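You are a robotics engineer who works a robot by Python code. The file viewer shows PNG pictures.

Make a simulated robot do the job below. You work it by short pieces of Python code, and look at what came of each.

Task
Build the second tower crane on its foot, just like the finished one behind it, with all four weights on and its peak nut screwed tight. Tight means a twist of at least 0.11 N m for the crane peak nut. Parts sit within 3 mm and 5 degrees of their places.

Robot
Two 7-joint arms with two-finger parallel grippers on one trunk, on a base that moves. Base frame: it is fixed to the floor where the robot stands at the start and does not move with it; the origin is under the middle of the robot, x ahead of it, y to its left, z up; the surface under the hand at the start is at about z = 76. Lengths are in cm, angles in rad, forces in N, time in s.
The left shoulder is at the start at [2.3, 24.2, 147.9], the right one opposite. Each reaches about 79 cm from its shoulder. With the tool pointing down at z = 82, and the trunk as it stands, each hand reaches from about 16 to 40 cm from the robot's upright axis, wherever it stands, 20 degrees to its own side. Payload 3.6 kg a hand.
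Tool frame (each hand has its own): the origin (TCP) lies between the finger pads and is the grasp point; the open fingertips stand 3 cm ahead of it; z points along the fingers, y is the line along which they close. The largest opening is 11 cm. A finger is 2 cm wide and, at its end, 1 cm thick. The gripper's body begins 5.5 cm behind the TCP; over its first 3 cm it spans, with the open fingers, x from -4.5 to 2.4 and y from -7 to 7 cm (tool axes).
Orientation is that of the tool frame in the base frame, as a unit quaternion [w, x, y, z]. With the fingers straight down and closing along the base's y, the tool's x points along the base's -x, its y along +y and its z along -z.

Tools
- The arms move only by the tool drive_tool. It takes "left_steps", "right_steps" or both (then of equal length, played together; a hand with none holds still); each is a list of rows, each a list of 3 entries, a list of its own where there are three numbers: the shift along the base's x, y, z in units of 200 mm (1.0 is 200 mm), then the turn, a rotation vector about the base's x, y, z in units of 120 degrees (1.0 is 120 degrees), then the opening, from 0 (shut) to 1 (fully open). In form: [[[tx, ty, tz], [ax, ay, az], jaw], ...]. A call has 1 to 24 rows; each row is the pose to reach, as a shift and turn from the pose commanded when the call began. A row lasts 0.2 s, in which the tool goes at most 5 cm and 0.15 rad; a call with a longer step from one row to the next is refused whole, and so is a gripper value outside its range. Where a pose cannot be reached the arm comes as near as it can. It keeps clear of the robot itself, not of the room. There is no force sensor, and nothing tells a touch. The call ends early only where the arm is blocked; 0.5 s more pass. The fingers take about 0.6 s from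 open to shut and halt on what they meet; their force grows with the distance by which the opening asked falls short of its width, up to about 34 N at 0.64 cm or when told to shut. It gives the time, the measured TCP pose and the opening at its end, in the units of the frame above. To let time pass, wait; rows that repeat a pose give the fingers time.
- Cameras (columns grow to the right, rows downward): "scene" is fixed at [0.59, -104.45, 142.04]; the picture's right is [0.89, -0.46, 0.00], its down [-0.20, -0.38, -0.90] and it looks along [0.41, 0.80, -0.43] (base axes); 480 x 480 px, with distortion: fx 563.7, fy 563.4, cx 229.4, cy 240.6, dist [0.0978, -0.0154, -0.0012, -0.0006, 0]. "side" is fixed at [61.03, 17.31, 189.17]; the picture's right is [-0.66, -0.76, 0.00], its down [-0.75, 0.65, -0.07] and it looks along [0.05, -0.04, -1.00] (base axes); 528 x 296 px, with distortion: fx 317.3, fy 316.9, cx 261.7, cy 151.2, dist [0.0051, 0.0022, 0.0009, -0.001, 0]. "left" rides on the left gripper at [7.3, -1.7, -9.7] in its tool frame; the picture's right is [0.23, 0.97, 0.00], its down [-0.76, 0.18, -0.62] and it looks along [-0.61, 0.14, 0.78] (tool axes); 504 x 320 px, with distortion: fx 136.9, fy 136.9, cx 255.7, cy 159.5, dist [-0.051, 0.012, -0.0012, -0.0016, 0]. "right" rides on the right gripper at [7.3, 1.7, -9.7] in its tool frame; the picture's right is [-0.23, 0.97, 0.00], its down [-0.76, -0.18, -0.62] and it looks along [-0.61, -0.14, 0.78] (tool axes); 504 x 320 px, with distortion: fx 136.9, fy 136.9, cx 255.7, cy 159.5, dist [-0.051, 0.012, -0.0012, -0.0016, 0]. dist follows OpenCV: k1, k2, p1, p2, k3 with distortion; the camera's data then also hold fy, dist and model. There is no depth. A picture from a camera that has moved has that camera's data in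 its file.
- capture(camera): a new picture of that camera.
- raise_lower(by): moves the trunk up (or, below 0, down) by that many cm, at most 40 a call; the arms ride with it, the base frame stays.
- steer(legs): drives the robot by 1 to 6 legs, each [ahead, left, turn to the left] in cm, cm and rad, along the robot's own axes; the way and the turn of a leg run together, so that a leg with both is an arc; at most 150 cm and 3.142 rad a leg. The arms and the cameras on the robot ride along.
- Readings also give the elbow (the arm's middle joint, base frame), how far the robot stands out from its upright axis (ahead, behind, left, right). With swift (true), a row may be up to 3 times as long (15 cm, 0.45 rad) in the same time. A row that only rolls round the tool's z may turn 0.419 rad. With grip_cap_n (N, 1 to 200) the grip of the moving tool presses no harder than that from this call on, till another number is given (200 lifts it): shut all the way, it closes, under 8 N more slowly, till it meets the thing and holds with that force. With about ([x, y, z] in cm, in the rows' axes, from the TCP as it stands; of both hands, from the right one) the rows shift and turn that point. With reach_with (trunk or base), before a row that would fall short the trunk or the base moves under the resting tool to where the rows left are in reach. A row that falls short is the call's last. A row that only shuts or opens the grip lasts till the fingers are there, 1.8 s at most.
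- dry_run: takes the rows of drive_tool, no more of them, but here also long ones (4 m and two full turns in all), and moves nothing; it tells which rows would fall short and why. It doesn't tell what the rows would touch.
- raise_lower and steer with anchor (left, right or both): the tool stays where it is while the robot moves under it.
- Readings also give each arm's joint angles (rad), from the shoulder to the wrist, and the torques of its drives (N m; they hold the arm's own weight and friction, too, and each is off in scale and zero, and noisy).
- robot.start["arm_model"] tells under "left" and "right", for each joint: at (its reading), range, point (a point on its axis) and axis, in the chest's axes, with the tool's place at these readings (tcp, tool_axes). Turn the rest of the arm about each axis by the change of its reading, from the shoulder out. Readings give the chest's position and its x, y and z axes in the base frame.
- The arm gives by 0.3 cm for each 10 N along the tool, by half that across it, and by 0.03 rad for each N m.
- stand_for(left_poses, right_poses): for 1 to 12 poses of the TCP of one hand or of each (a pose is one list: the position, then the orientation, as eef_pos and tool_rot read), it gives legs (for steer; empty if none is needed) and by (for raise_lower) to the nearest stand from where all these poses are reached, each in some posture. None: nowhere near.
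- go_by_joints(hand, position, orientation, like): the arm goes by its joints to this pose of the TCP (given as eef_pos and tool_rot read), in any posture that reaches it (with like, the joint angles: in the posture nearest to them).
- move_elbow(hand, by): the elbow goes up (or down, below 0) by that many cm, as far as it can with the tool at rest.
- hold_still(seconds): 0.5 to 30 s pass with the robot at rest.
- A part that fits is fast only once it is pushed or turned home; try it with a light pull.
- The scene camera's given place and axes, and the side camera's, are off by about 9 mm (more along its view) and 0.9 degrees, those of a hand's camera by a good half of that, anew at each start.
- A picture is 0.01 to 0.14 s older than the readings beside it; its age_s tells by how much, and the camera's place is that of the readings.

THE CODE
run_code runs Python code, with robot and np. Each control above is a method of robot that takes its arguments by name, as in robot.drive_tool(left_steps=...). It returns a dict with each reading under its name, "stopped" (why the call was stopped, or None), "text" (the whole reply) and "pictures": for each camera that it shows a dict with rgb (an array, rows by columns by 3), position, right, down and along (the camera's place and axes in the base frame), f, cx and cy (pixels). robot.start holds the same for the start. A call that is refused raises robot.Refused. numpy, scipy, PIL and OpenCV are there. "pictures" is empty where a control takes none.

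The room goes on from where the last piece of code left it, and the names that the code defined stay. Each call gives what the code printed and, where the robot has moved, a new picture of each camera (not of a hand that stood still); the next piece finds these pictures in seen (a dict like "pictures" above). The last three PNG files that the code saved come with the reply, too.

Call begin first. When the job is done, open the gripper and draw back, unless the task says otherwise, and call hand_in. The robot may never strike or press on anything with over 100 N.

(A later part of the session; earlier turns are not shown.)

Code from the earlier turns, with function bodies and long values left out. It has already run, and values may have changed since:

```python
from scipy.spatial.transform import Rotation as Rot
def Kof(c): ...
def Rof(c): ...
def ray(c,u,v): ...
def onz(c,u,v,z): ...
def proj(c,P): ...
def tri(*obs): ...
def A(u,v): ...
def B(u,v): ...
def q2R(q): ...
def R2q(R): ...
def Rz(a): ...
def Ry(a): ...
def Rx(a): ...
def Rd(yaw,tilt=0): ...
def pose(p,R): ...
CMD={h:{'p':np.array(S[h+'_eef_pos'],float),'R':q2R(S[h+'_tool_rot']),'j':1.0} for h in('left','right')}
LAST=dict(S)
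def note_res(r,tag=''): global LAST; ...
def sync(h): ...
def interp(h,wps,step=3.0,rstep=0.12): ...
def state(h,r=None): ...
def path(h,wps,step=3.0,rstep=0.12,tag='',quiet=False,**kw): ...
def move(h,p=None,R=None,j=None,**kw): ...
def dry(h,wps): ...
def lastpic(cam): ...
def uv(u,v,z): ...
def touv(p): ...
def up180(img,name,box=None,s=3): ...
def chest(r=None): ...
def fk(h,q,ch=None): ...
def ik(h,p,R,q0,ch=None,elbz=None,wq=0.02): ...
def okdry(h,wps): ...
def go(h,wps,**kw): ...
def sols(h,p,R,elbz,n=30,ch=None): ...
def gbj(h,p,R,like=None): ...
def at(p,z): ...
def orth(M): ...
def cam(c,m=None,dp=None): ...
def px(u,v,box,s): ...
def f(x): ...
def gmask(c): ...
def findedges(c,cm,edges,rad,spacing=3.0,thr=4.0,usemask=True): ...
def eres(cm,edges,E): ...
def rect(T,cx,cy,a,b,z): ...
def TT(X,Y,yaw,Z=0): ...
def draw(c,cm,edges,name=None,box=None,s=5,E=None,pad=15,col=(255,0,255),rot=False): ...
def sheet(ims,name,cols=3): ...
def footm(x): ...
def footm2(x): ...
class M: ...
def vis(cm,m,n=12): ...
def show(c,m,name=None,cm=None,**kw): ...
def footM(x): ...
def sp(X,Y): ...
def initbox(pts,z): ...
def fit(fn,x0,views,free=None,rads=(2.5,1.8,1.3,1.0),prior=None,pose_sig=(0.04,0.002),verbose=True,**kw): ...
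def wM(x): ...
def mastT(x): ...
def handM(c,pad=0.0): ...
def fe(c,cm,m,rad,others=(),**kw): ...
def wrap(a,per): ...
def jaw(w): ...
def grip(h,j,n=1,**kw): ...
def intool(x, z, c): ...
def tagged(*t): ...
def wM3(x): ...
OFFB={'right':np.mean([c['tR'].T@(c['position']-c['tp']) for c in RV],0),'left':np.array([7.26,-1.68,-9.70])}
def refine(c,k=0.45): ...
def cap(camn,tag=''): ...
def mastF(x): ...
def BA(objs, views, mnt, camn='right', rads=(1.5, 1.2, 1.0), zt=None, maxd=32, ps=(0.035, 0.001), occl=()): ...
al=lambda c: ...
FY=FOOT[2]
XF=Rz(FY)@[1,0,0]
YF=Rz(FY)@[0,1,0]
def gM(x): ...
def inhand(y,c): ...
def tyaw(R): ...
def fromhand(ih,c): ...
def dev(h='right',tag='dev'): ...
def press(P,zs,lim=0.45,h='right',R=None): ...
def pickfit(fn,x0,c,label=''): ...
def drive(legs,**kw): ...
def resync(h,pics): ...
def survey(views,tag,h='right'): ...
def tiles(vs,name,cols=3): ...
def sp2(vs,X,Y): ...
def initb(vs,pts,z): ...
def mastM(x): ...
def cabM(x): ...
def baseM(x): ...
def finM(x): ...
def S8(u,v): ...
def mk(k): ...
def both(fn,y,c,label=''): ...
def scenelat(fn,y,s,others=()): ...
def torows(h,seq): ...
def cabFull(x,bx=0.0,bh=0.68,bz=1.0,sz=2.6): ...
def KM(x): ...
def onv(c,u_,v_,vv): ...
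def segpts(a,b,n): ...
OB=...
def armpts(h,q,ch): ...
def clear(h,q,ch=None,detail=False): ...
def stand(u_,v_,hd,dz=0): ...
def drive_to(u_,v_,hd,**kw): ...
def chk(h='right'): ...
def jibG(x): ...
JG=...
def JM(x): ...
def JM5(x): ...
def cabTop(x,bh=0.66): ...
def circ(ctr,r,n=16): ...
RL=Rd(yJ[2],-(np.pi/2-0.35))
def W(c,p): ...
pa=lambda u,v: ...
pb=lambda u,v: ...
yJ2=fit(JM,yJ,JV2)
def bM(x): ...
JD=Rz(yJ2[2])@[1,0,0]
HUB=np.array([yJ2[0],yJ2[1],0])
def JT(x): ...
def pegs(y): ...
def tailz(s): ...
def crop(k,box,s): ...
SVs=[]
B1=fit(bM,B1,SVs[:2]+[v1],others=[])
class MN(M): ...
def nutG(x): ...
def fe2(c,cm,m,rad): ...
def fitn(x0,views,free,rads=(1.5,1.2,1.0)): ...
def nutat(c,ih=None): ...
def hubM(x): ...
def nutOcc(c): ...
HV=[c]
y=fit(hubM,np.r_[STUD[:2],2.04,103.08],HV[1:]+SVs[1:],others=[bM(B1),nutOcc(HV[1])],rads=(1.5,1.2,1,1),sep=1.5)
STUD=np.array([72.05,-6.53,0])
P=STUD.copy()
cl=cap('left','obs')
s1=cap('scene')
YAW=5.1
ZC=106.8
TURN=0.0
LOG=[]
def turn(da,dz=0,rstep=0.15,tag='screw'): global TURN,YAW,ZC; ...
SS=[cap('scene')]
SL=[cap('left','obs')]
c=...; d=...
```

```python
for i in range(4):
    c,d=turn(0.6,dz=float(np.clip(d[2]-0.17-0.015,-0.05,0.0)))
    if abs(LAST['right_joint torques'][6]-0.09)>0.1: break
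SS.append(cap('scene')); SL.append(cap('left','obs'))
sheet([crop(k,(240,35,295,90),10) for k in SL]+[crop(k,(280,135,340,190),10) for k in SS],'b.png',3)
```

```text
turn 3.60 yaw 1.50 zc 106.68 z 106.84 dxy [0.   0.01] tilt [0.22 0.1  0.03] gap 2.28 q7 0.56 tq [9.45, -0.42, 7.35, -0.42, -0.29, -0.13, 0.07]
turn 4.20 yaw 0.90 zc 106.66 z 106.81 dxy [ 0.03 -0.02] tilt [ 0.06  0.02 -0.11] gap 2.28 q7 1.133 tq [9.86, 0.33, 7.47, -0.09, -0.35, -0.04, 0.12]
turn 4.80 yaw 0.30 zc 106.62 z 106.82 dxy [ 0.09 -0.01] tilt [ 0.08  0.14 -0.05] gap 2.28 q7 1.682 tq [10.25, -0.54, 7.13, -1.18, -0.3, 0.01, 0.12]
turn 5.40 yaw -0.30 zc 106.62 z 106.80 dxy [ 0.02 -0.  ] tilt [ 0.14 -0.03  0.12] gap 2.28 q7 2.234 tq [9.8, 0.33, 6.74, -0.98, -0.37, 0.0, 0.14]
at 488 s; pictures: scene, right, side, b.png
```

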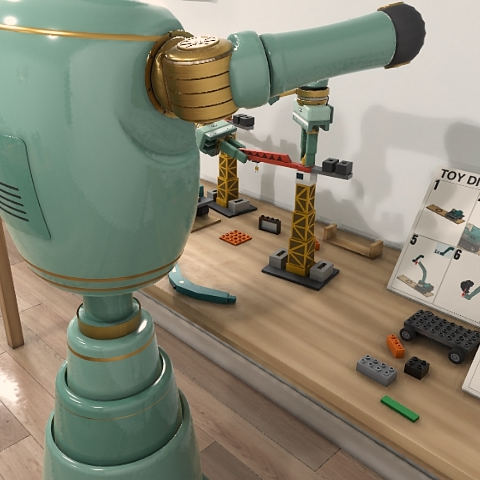

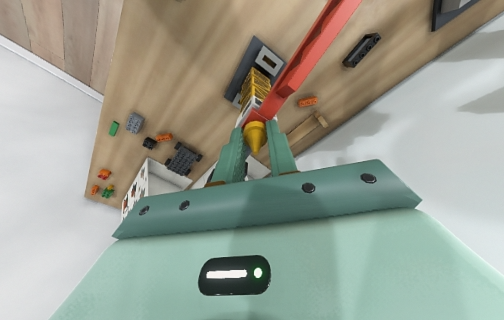

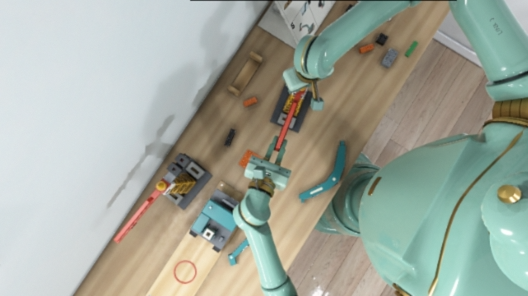

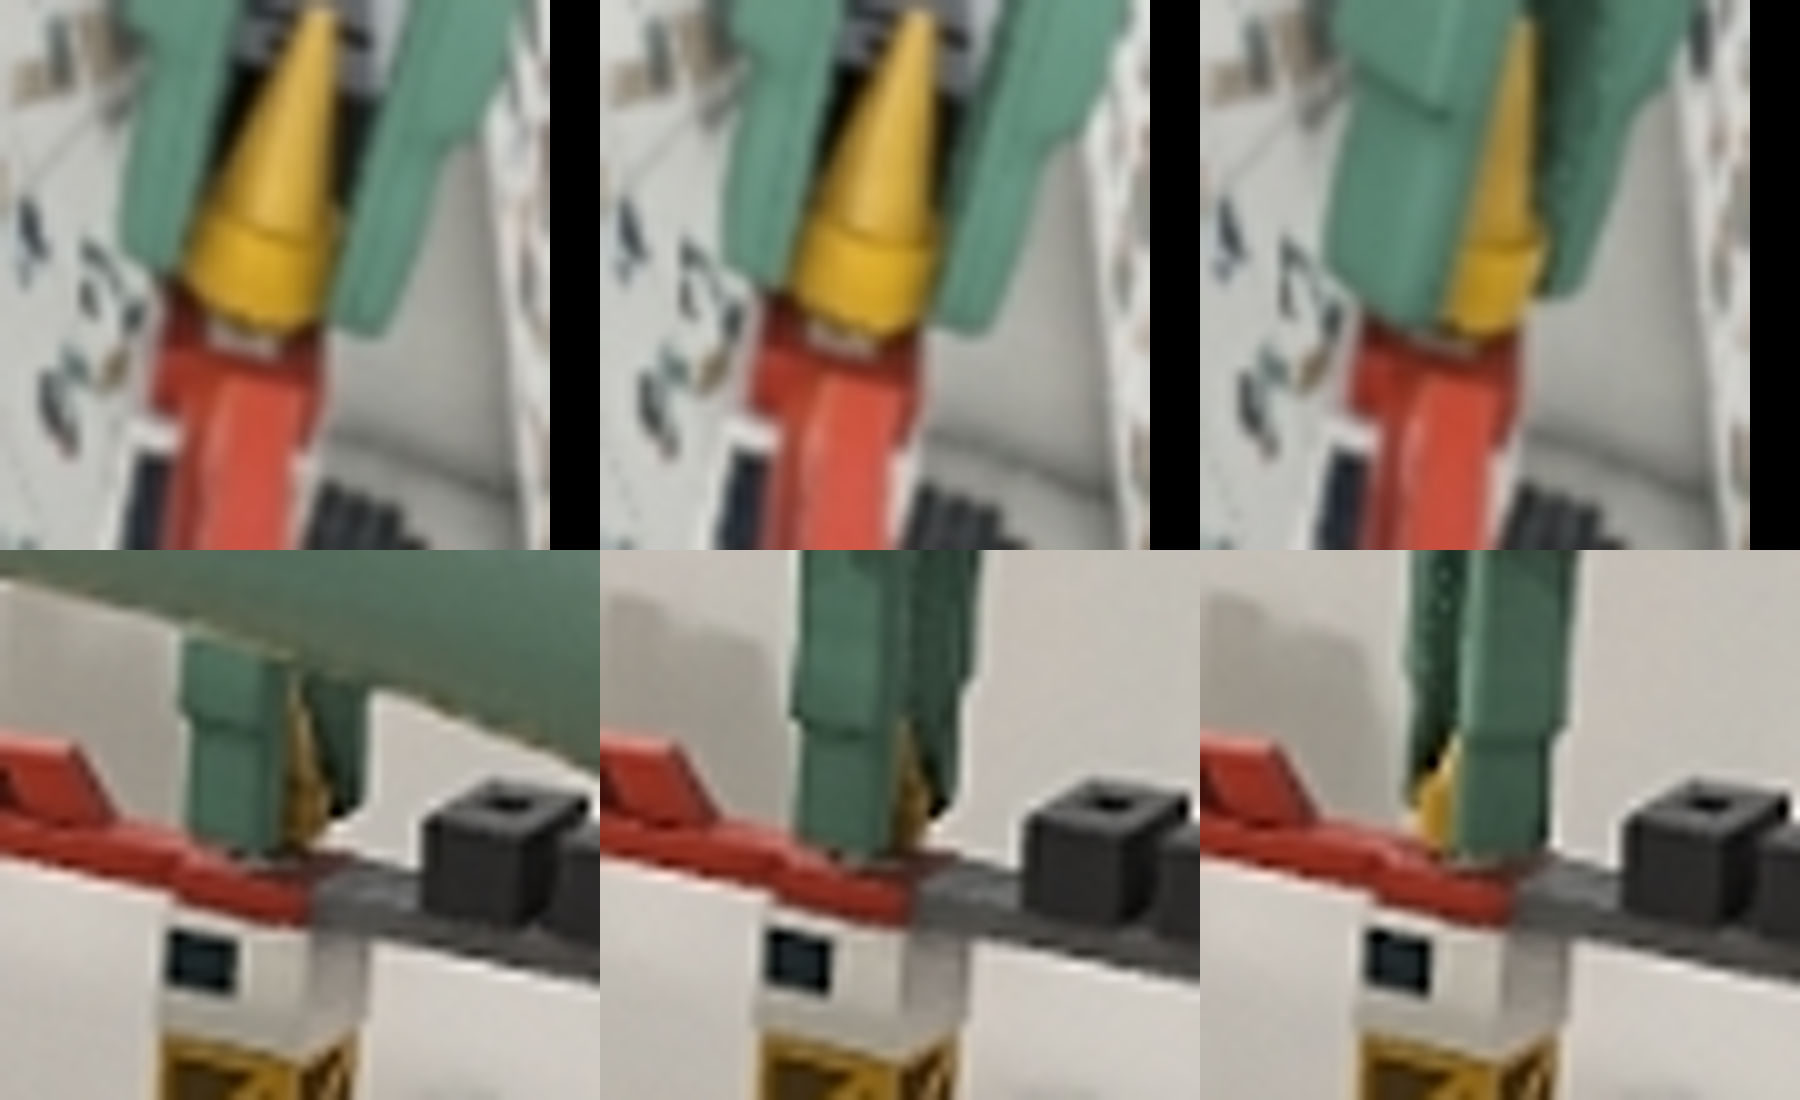

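```python
CABP=np.array([72.05,-6.53,100.6])
R_top=Rd(FY+np.pi,-np.pi/2); R_bot=Rd(FY,np.pi/2)
pc,Rc=chest(); print(touv(pc))
for nm,R_ in(('top',R_top),('bot',R_bot)):
    for back in(1.0,8.0):
        for ez in(108,118):
            for q,el in sols('left',CABP-back*XF,R_,ez,14):
                pts=np.concatenate([a[1] for a in armpts('left',q,chest())[1:]]); print(nm,back,ez,q,touv(el),'axis dist',np.hypot(*(pts-pc)[:,:2].T).min().round(1))
print(LAST['left_joint angles'])
mid=HUB+22*JD-8*XF+[0,0,103]
print(dry('left',[(HUB+25*JD+[0,0,105],RL),(CABP-10*XF+12*YF,Rd(FY+np.pi-0.7,-np.pi/2+0.1)),(CABP-8*XF,R_top),(CABP-1*XF,R_top)]))
```

```text
[ 23.33 -14.91 128.27]
top 1.0 108 [ 0.89 -0.3  -1.75  1.17  0.13 -2.21 -0.59] [ 45.96  -2.71 108.  ] axis dist 23.2
top 1.0 108 [ 0.89 -0.3  -1.75  1.17  1.71  2.21  0.99] [ 45.97  -2.7  108.  ] axis dist 23.2
top 8.0 108 [ 0.88 -0.36 -1.9   1.27  0.48 -2.61 -0.29] [ 45.01  -4.23 108.  ] axis dist 19.6
top 8.0 108 [ 0.88 -0.36 -1.9   1.27  1.48  2.61  0.71] [ 45.01  -4.23 108.  ] axis dist 19.6
top 8.0 108 [ 0.18 -0.39 -1.16  1.27  1.06  1.61  0.99] [ 29.46  -5.07 100.62] axis dist 9.5
bot 1.0 108 [ 0.89 -0.3  -1.75  1.17  1.71  2.21 -2.15] [ 45.96  -2.71 108.  ] axis dist 23.2
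bot 1.0 108 [ 0.89 -0.3  -1.75  1.17  0.13 -2.21  2.55] [ 45.96  -2.71 108.  ] axis dist 23.2
bot 8.0 108 [ 0.19 -0.39 -1.16  1.27  1.06  1.61 -2.15] [ 29.46  -5.07 100.62] axis dist 9.5
bot 8.0 108 [ 0.88 -0.36 -1.9   1.27  0.48 -2.61  2.86] [ 45.    -4.23 108.  ] axis dist 19.6
bot 8.0 108 [ 0.88 -0.36 -1.9   1.27  1.48  2.61 -2.43] [ 45.01  -4.23 108.  ] axis dist 19.6
[0.48, 0.588, -0.621, 1.887, -1.847, 1.068, -1.175]
left hand would fall short: row 3, 4 (row 3: the arm would meet the robot's body; short by 11.2 cm and 0.646 rad; another posture of the arm reaches the last pose; with reach_with the robot looks for a place from which the rows are in reach)
at 488 s; pictures: scene, side
```

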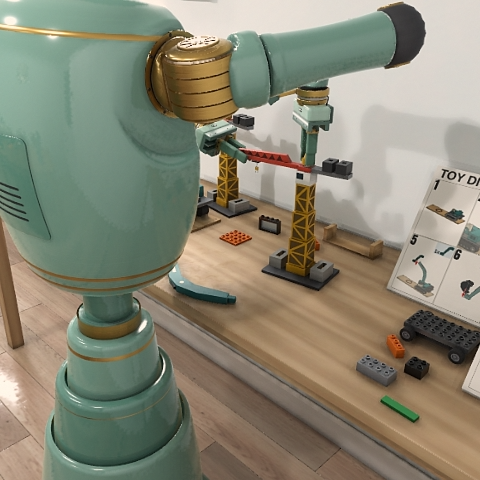

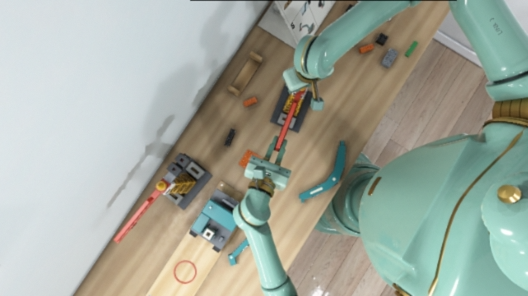

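```python
s0=cap('scene')
grip('left',jaw(2.2))
r=note_res(robot.hold_still(seconds=1.0)); s1=cap('scene'); cl=cap('left','obs')
sheet([show(k,[JM(yJ2)],box=(215,135,365,200),s=9) for k in(s0,s1)],'b.png',1)
```

```text
left p [ 63.7    9.71 103.11] err [-0.05  0.13 -0.14] rot err(deg) [0.02 0.02 0.09] gap 2.24 
   q [0.48, 0.586, -0.621, 1.885, -1.847, 1.068, -1.175] elb [29.12, 35.25, 104.39] tq [9.99, 2.91, 3.34, 4.1, 0.65, -0.04, 0.13]
at 490 s; pictures: scene, left, side, b.png
```

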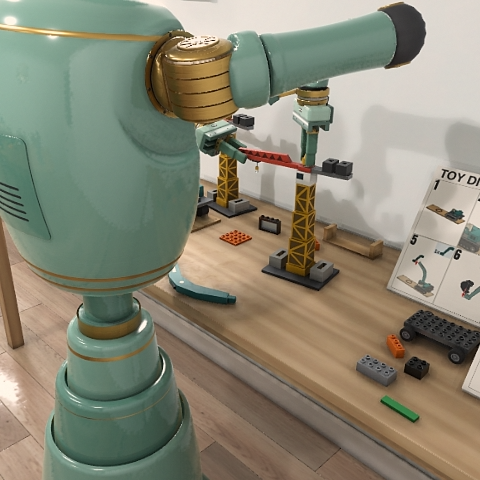

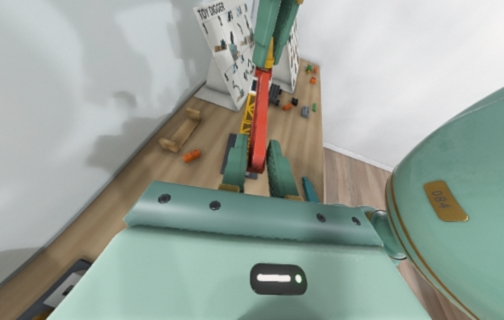

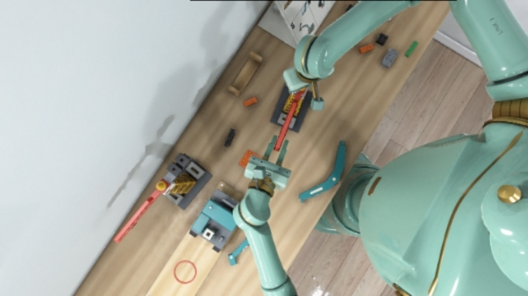

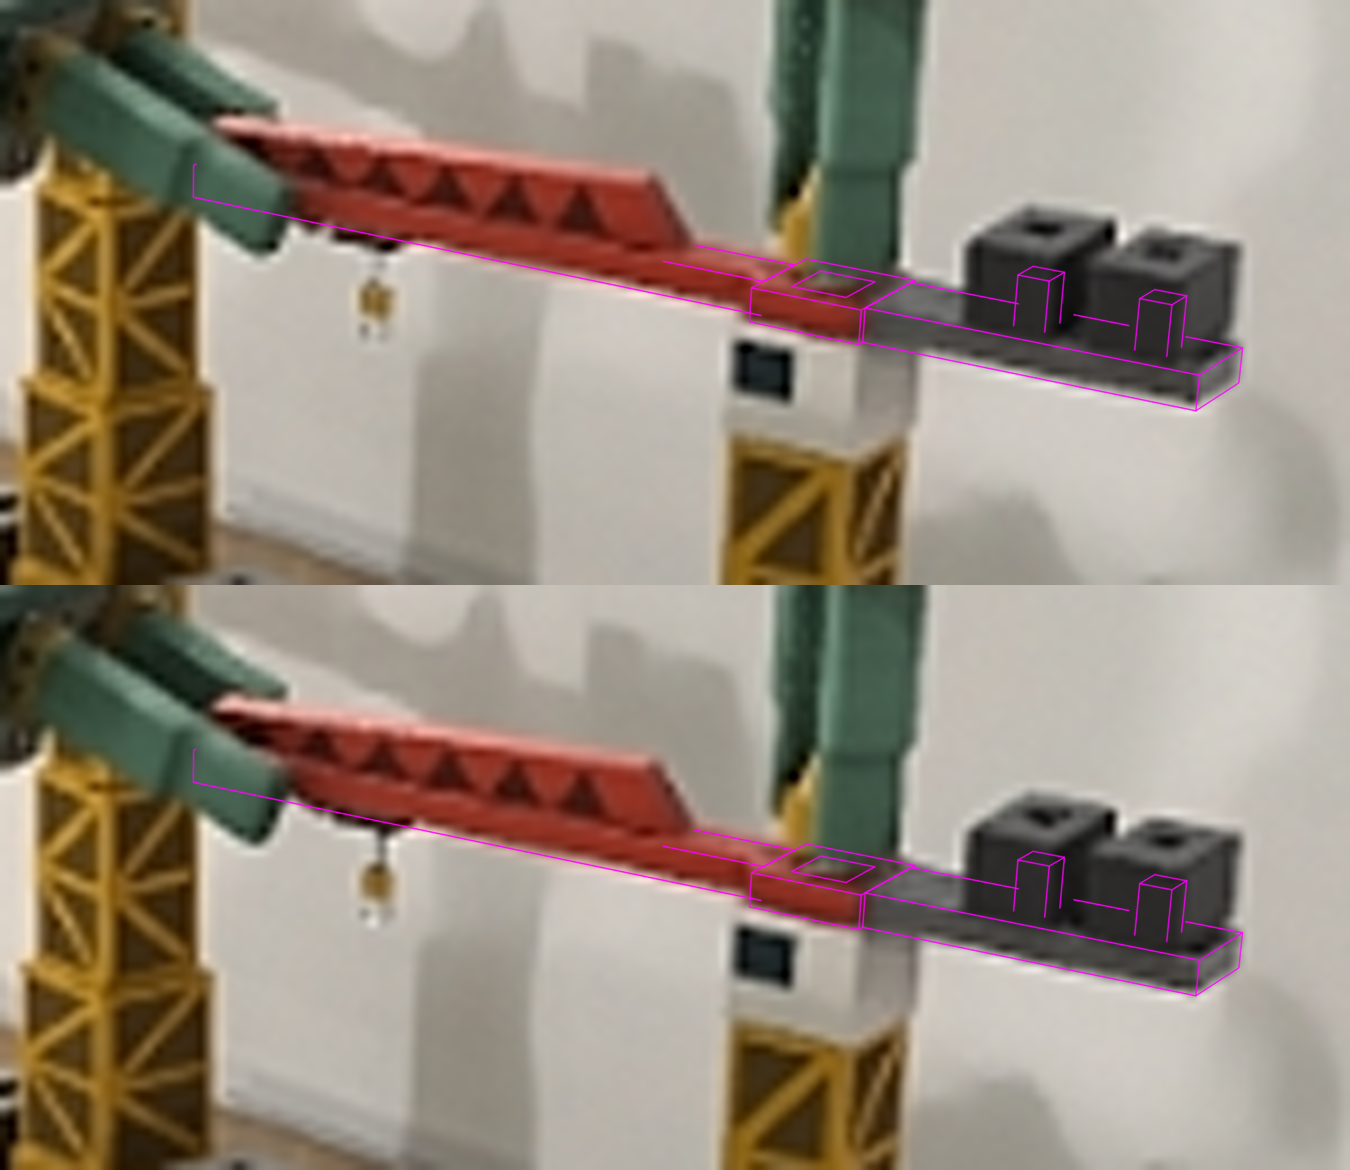

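```python
path('right',[(at(P,106.76),None)],quiet=True)
grip('right',jaw(3.6))
r=note_res(robot.hold_still(seconds=1.0)); s0=cap('scene')
go('right',[(at(P,113),None)],step=1.0,quiet=True); chk()
grip('left',jaw(5))
go('left',[(HUB+27*JD+[0,0,105.5],RL)],step=1.0,quiet=True)
s1=cap('scene','free1')
sheet([show(k,[JM(yJ2)],box=(215,135,365,200),s=9) for k in(s0,s1)],'b.png',1)
for (u_,v_,hd,dz) in[(10,-36,0.4,0),(10,-38,0.3,0),(12,-38,0.3,6),(8,-40,0.35,0),(13,-40,0.17,0)]:
    ch=stand(u_,v_,hd,dz); print((u_,v_,hd,dz))
    q,e,el=ik('right',at(P,106.5),Rd(2.3),np.array([1.36,.5,-1.15,1.74,2.27,-2.39,0]),ch,elbz=128); print('   R',round(e,2),q,touv(el))
    for nm,R_,q0 in(('top',R_top,[0.89,0,-1.5,1.2,0.1,-2.,-0.6]),('bot',R_bot,[0.89,0,-1.5,1.2,1.7,2.,-2.1])):
        for back in(1,8):
            q,e,el=ik('left',CABP-back*XF,R_,np.array(q0),ch,elbz=108); pts=np.concatenate([a[1] for a in armpts('left',q,ch)[1:]]); print('   L',nm,back,round(e,2),q,touv(el),np.hypot(*(pts-ch[0])[:,:2].T).min().round(1))
```

```text
right p [ 71.94  -6.61 106.8 ] err [-0.11 -0.08  0.04] rot err(deg) [0.13 0.1  0.17] gap 3.57 
   q [1.843, 0.522, -1.904, 1.744, 2.164, -1.562, 2.234] elb [66.48, -34.31, 132.84] tq [10.8, -0.94, 8.91, -1.26, -0.06, 0.01, 0.07]
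   clear {} elbow [ 52.68 -52.   136.54] q [1.974, 0.525, -1.878, 1.737, 2.334, -1.665, 2.244]
left p [ 63.85   9.62 103.11] err [ 0.1   0.04 -0.14] rot err(deg) [0.02 0.02 0.09] gap 5.04 
   q [0.48, 0.588, -0.623, 1.887, -1.847, 1.068, -1.173] elb [29.12, 35.25, 104.39] tq [9.22, 2.96, 3.4, 4.43, 0.61, -0.15, 0.18]
(10, -36, 0.4, 0)
   R 0.0 [ 1.68  0.4  -1.69  1.25  2.19 -1.78 -0.21] [ 54.93 -53.53 128.  ]
   L top 1 0.0 [ 0.96 -0.14 -1.59  1.15 -0.38 -1.34 -0.98] [ 29.28  -9.22 108.  ] 29.4
   L top 8 0.0 [ 0.99 -0.05 -1.76  1.45 -0.17 -1.68 -0.86] [ 28.79  -6.35 108.  ] 26.7
   L bot 1 0.0 [ 0.96 -0.14 -1.59  1.15  2.01  1.34 -1.73] [ 29.27  -9.22 108.  ] 29.4
   L bot 8 0.0 [ 0.99 -0.05 -1.76  1.45  1.95  1.68 -1.88] [ 28.79  -6.35 108.  ] 26.7
(10, -38, 0.3, 0)
   R 0.0 [ 1.68  0.15 -1.71  0.98  2.23 -1.78 -0.33] [ 52.   -51.98 128.  ]
   L top 1 0.0 [ 0.98  0.04 -1.59  1.31 -0.3  -1.44 -0.94] [ 31.18  -7.76 108.  ] 32.1
   L top 8 0.0 [ 1.    0.11 -1.74  1.58 -0.14 -1.76 -0.83] [ 30.56  -5.62 108.  ] 27.9
   L bot 1 0.0 [ 0.98  0.04 -1.59  1.31  2.01  1.44 -1.77] [ 31.17  -7.76 108.  ] 32.1
   L bot 8 0.0 [ 1.    0.11 -1.74  1.58  1.91  1.76 -1.92] [ 30.56  -5.62 108.  ] 27.9
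(12, -38, 0.3, 6)
   R 0.0 [ 1.47  0.18 -1.52  1.07  1.98 -1.81 -0.24] [ 53.76 -52.96 128.  ]
   L top 1 0.0 [ 0.67 -0.   -1.31  1.18 -0.77 -1.19 -1.04] [ 27.42 -10.93 108.01] 27.7
   L top 8 0.0 [ 0.7   0.11 -1.55  1.45 -0.54 -1.53 -0.94] [ 26.58  -7.47 108.  ] 25.1
   L bot 1 0.0 [ 0.67 -0.   -1.31  1.18  1.71  1.19 -1.69] [ 27.42 -10.93 108.  ] 27.7
   L bot 8 0.0 [ 0.7   0.11 -1.55  1.45  1.71  1.53 -1.84] [ 26.58  -7.47 108.  ] 25.1
(8, -40, 0.35, 0)
   R 0.0 [ 1.69  0.11 -1.74  0.83  2.26 -1.77 -0.4 ] [ 50.33 -50.88 127.99]
   L top 1 0.0 [ 0.97 -0.01 -1.53  1.19 -0.41 -1.27 -0.99] [ 28.05 -10.32 108.  ] 32.5
   L top 8 0.0 [ 0.99  0.09 -1.69  1.5  -0.23 -1.59 -0.9 ] [ 27.12  -7.17 108.  ] 29.7
   L bot 1 0.0 [ 0.97 -0.01 -1.53  1.19  2.03  1.27 -1.7 ] [ 28.04 -10.32 108.  ] 32.5
   L bot 8 0.0 [ 0.99  0.09 -1.69  1.5   1.97  1.59 -1.84] [ 27.12  -7.17 108.  ] 29.7
(13, -40, 0.17, 0)
   R 0.0 [ 1.69 -0.12 -1.75  0.79  2.27 -1.77 -0.38] [ 50.75 -51.17 127.99]
   L top 1 0.0 [ 0.97  0.29 -1.62  1.61 -0.2  -1.68 -0.86] [ 35.83  -5.12 108.  ] 32.4
   L top 8 0.0 [ 0.98  0.32 -1.77  1.82 -0.06 -2.01 -0.71] [ 35.43  -4.28 108.  ] 25.9
   L bot 1 0.0 [ 0.97  0.29 -1.62  1.61  1.93  1.68 -1.88] [ 35.83  -5.12 108.  ] 32.4
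   L bot 8 0.0 [ 0.98  0.32 -1.77  1.82  1.75  2.01 -2.04] [ 35.42  -4.28 108.  ] 25.9
at 497 s; pictures: scene, right, left, side, b.png
```

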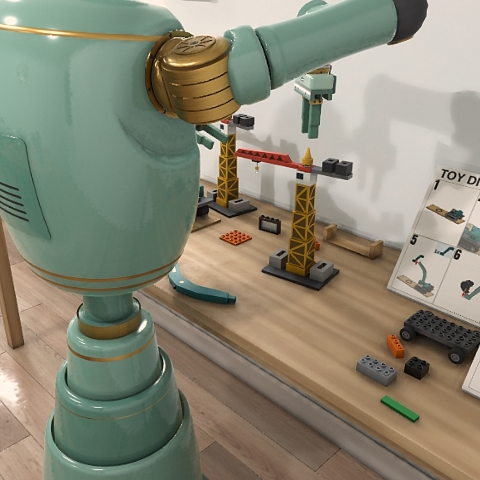

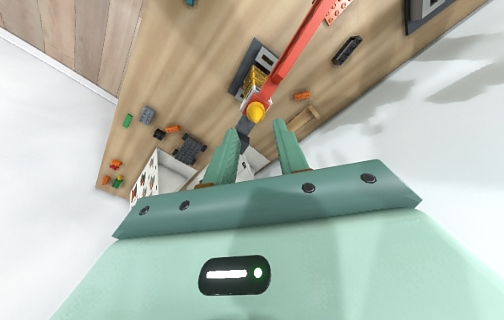

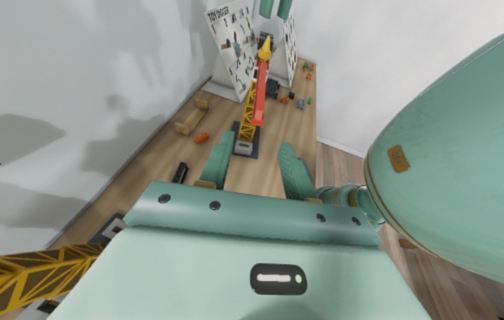

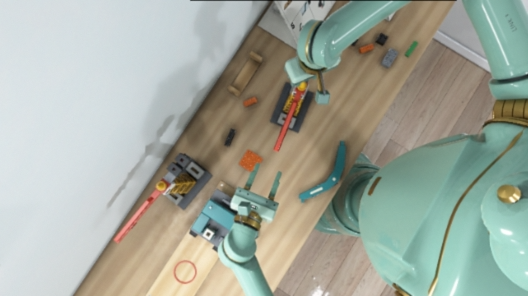

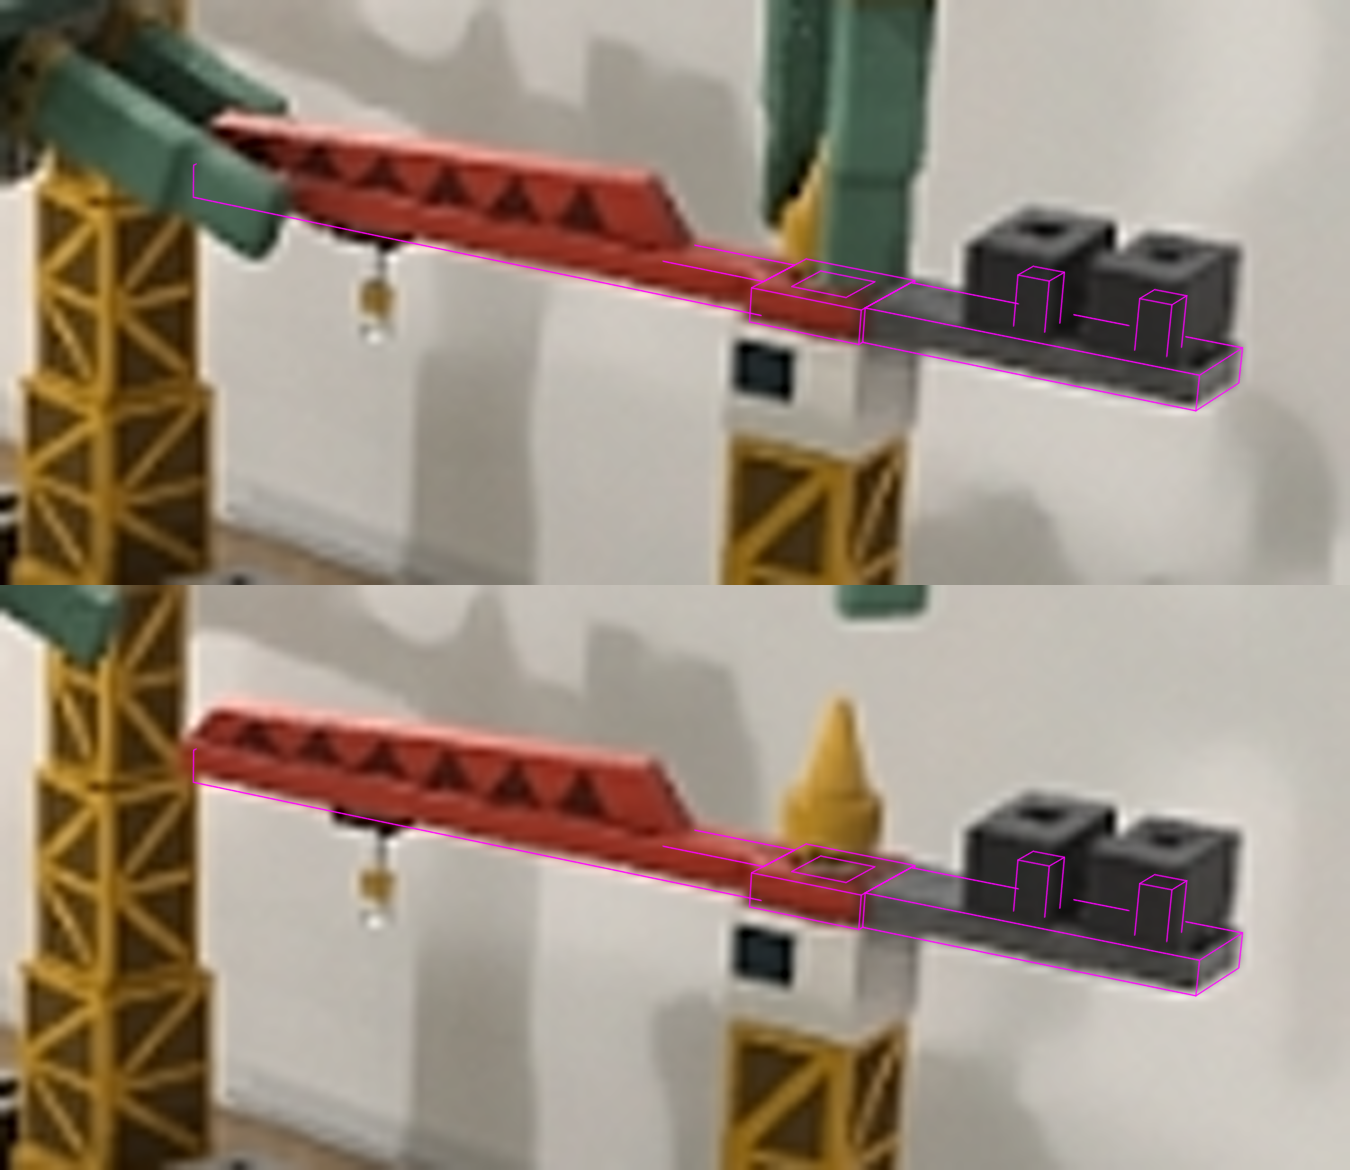

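```python
import inspect
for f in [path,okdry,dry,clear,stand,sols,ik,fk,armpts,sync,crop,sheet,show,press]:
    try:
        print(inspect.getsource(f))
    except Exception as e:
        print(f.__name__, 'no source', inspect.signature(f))
print(OB)
cs=[cap(k,'look') for k in ['scene','side','left','right']]
from PIL import Image
Image.fromarray(cs[0]['rgb']).resize((960,960),Image.LANCZOS).save('s1.png')
Image.fromarray(cs[1]['rgb']).resize((1056,592),Image.LANCZOS).save('s2.png')
```

```text
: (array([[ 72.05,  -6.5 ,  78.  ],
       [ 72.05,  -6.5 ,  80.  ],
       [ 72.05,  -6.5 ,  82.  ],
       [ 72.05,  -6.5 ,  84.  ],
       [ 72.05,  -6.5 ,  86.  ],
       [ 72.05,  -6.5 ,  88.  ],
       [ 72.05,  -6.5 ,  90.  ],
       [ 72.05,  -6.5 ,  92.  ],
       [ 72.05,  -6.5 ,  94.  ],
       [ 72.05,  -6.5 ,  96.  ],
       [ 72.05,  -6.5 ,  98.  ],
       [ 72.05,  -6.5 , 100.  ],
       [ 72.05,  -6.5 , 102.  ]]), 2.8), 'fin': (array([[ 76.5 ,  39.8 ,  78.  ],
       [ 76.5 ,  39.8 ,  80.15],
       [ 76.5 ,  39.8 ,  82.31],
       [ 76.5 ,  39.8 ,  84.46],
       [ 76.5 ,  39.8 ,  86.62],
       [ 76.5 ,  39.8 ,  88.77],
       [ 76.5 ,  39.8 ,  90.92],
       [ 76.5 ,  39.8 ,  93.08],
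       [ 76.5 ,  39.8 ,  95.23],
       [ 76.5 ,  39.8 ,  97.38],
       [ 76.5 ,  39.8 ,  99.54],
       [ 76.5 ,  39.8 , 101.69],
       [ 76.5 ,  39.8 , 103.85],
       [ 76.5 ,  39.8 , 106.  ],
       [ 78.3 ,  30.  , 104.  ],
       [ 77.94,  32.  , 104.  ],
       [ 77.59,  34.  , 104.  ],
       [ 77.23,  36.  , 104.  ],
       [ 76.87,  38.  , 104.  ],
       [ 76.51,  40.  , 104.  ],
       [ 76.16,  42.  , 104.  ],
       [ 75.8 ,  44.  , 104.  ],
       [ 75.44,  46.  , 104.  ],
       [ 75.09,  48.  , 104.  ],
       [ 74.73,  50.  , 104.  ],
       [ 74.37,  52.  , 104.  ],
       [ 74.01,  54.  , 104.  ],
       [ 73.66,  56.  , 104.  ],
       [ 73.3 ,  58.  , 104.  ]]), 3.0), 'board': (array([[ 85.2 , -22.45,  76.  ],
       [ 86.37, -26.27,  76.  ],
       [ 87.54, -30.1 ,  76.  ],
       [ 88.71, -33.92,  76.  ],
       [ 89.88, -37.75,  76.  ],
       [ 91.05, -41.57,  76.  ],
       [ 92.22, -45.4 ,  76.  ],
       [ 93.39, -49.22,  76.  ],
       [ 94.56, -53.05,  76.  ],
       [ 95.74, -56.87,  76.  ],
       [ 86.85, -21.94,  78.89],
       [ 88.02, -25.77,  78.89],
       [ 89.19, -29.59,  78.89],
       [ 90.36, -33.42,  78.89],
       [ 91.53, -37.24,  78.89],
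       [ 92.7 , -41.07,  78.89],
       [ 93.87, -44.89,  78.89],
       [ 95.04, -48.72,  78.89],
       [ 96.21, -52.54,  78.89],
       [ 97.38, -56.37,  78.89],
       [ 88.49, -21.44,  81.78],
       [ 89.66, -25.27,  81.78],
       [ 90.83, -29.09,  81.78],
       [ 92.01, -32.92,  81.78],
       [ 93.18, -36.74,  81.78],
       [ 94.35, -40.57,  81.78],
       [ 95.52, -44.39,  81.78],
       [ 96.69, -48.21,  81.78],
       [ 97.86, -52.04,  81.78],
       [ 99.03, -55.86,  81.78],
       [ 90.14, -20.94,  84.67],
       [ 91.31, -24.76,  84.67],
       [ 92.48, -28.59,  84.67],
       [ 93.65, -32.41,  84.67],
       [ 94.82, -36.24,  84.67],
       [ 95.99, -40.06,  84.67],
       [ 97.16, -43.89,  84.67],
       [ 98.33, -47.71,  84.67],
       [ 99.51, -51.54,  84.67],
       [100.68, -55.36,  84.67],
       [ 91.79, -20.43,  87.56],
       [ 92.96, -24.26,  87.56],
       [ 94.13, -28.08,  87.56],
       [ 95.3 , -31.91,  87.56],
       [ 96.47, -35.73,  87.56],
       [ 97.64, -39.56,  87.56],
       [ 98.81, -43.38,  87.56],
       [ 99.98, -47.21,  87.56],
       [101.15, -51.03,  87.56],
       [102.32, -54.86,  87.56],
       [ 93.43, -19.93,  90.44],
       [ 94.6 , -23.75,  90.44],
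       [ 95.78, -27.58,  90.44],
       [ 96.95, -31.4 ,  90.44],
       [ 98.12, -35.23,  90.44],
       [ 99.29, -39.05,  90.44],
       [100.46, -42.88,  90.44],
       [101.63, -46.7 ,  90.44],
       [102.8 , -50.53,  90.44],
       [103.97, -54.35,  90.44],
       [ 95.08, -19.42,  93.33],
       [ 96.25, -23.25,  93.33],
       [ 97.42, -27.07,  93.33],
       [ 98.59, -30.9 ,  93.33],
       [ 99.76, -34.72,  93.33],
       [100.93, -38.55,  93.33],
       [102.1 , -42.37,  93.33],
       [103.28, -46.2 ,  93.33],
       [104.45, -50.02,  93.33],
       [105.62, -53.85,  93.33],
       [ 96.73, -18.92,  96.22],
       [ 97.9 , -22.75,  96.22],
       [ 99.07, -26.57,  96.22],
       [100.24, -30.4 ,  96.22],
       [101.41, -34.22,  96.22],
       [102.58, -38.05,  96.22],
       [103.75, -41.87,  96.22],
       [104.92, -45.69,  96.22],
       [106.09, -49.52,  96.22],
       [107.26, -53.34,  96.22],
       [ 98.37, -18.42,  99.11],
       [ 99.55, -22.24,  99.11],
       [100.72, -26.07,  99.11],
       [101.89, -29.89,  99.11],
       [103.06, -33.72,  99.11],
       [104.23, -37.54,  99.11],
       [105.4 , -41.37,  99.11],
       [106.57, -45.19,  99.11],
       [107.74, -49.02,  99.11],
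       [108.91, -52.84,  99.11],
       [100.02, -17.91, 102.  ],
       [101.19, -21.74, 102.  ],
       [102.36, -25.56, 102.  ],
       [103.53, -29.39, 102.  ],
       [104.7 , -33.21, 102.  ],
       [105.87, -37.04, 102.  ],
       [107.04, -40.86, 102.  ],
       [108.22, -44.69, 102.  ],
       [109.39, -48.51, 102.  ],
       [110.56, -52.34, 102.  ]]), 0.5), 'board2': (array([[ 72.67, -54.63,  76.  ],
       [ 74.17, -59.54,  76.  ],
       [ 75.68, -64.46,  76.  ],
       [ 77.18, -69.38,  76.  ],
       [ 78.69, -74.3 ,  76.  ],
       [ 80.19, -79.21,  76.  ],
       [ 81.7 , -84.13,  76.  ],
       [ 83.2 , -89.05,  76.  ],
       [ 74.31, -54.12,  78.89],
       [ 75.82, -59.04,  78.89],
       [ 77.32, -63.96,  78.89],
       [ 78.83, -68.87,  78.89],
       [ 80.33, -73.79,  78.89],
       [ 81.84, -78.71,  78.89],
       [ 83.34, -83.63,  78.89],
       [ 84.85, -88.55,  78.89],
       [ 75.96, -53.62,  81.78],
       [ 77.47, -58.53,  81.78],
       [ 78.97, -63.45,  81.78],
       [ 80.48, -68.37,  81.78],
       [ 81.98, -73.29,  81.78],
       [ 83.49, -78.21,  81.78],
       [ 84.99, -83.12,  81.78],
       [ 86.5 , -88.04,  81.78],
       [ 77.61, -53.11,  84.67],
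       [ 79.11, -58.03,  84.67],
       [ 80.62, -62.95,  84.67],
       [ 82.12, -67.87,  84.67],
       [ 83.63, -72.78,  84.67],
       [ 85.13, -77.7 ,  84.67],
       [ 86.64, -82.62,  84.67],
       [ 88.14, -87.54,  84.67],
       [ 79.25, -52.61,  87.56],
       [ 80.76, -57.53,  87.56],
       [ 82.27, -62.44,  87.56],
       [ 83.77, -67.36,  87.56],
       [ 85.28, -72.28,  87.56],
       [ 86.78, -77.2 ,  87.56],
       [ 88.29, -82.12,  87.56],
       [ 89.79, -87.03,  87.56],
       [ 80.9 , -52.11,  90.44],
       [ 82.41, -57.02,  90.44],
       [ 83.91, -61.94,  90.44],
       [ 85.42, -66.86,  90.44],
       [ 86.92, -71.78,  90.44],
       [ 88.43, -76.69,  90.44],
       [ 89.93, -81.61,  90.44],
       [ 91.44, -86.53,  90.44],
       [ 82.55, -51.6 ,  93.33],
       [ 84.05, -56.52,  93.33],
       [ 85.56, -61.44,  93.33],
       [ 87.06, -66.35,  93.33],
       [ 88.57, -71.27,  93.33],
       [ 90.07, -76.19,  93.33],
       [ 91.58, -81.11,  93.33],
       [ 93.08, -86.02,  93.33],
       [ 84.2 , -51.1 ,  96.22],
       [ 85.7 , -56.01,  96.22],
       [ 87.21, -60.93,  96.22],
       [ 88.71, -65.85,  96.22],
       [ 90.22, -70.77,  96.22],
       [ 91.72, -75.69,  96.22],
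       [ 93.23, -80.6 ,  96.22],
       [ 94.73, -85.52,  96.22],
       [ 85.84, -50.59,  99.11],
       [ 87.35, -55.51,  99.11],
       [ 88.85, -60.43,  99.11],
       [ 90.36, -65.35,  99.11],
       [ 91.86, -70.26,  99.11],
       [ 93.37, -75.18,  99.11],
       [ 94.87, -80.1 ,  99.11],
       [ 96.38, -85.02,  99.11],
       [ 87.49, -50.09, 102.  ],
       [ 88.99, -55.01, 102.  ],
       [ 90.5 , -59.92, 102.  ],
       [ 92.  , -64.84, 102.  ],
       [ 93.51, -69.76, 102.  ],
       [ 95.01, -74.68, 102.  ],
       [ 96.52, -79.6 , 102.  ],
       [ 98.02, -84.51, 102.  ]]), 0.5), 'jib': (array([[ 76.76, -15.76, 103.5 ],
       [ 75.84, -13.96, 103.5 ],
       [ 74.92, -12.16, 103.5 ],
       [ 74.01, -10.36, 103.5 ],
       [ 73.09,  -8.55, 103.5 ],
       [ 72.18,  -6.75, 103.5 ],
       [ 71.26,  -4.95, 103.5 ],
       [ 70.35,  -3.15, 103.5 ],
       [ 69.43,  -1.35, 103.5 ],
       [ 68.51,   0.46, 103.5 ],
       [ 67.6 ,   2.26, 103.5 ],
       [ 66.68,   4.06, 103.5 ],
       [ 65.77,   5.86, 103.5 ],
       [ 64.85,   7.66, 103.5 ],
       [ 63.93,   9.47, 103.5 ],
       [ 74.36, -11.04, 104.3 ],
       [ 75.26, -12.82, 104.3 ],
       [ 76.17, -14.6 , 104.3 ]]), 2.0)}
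at 497 s; pictures: s1.png, s2.png
```

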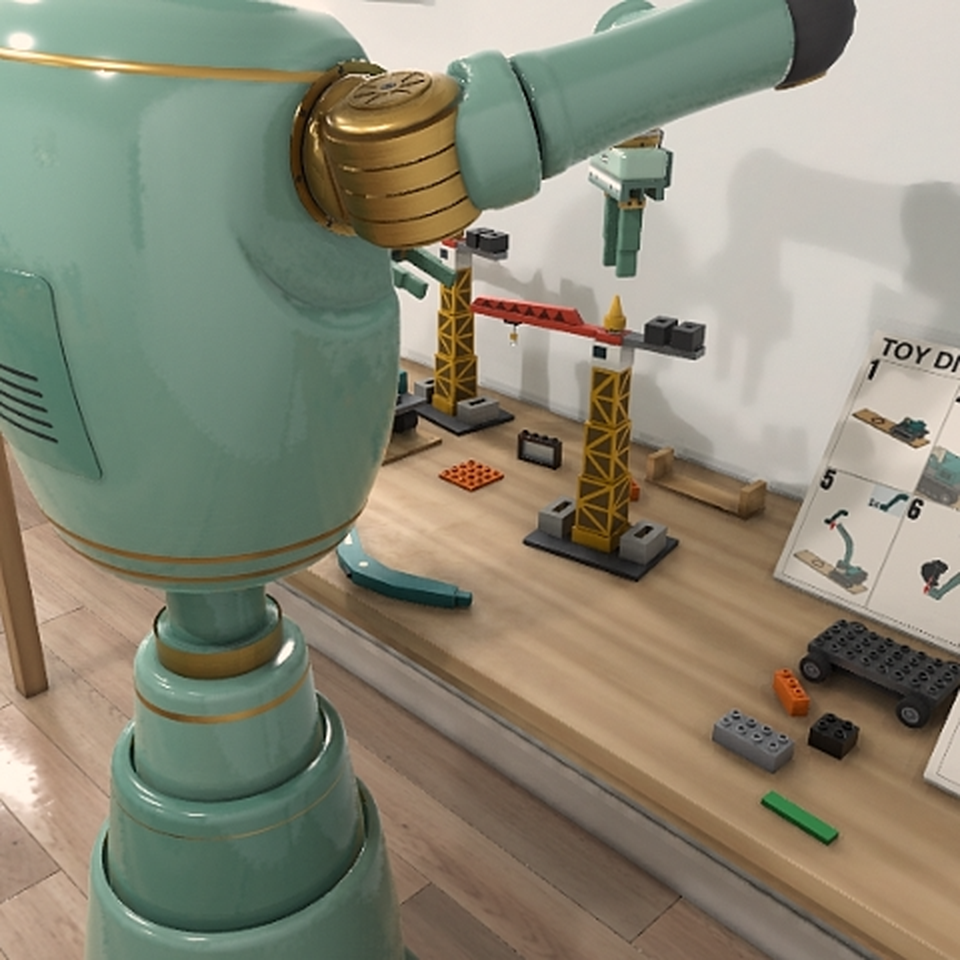

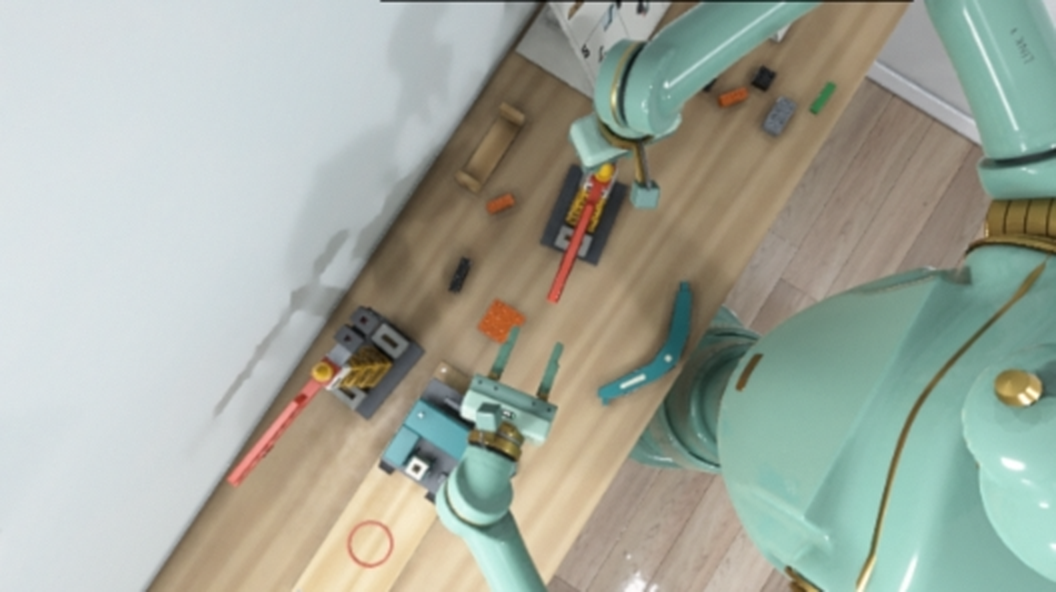

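```python
go('right',[(at(STUD,116),Rd(-0.3),None)],step=2,quiet=True)
go('right',[(at(STUD,116),Rd(1.0),None),(at(STUD,116),Rd(2.3),None)],rstep=0.15)
chk('right'); chk('left')
print(touv(CMD['left']['p']),touv(CMD['right']['p']),touv(np.r_[HUB[:2],0]+18.7*JD))
```

```text
right p [ 72.1   -6.59 116.  ] err [ 0.05 -0.06  0.  ] rot err(deg) [0.14 0.31 0.06] gap 3.57 
   q [1.62, 0.527, -1.316, 1.716, 2.416, -2.281, 0.016] elb [66.63, -34.38, 127.79] tq [10.87, 0.2, 8.6, 0.53, -0.16, 0.05, 0.13]
   clear {} elbow [ 53.65 -52.37 127.79] q [1.62, 0.527, -1.316, 1.716, 2.416, -2.281, 0.016]
   clear {} elbow [ 34.66  30.71 107.3 ] q [0.38, 0.805, -0.45, 1.955, -1.621, 1.145, -1.323]
[ 62.36  -0.79 105.5 ] [ 66.98 -27.33 116.  ] [63.79 -8.97  0.  ]
at 503 s; pictures: scene, right, side
```

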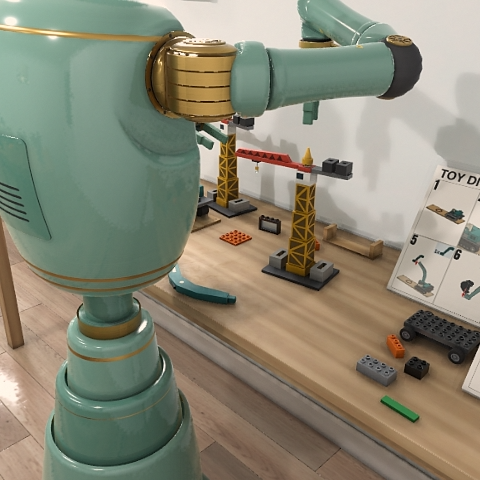

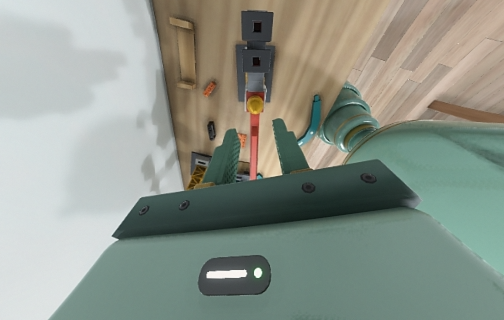

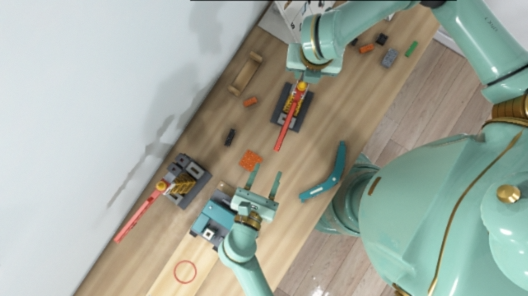

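```python
r=drive([[-11,0,0]])
print(touv(CMD['left']['p']),touv(CMD['right']['p']))
```

```text
[13.88, -11.46, 0.301] [  9.92 -15.02   0.  ] None
[ 51.73  -0.78 105.31] [ 56.4  -27.27 115.91]
at 504 s; pictures: scene, right, left, side
```

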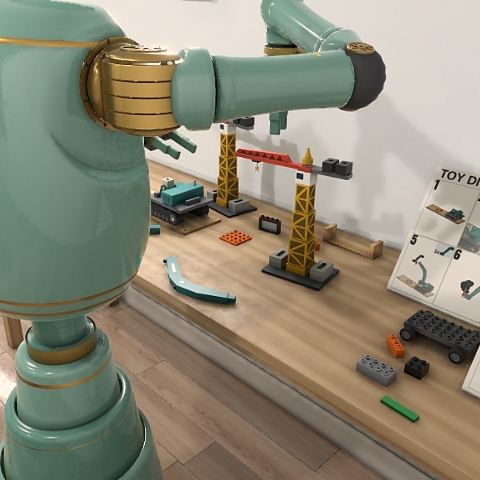

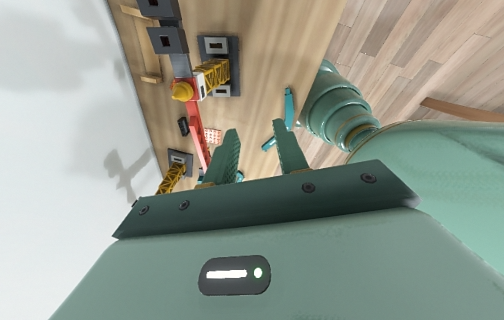

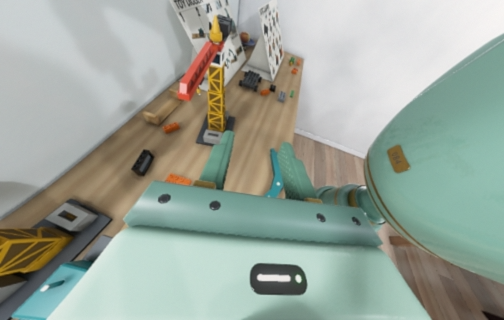

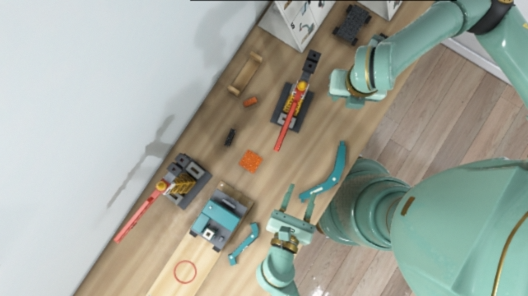

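```python
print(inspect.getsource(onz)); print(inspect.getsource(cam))
c=cs[0]
print(touv(onz(cam(c),(15,347),0)))
```

```text
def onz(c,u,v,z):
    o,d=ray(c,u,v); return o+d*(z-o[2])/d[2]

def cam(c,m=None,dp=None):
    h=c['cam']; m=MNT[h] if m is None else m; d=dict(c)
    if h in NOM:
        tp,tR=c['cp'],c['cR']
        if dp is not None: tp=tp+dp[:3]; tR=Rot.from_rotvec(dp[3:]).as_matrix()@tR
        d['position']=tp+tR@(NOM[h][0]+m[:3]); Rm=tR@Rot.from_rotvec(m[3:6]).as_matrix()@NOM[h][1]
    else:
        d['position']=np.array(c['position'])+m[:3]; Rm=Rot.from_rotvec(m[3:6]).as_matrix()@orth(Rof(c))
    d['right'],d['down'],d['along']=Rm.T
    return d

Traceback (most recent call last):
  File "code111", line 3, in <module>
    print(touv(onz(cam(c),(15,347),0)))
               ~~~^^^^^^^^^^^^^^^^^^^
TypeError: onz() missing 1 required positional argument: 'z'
at 504 s; pictures: none, as the robot has not moved
```

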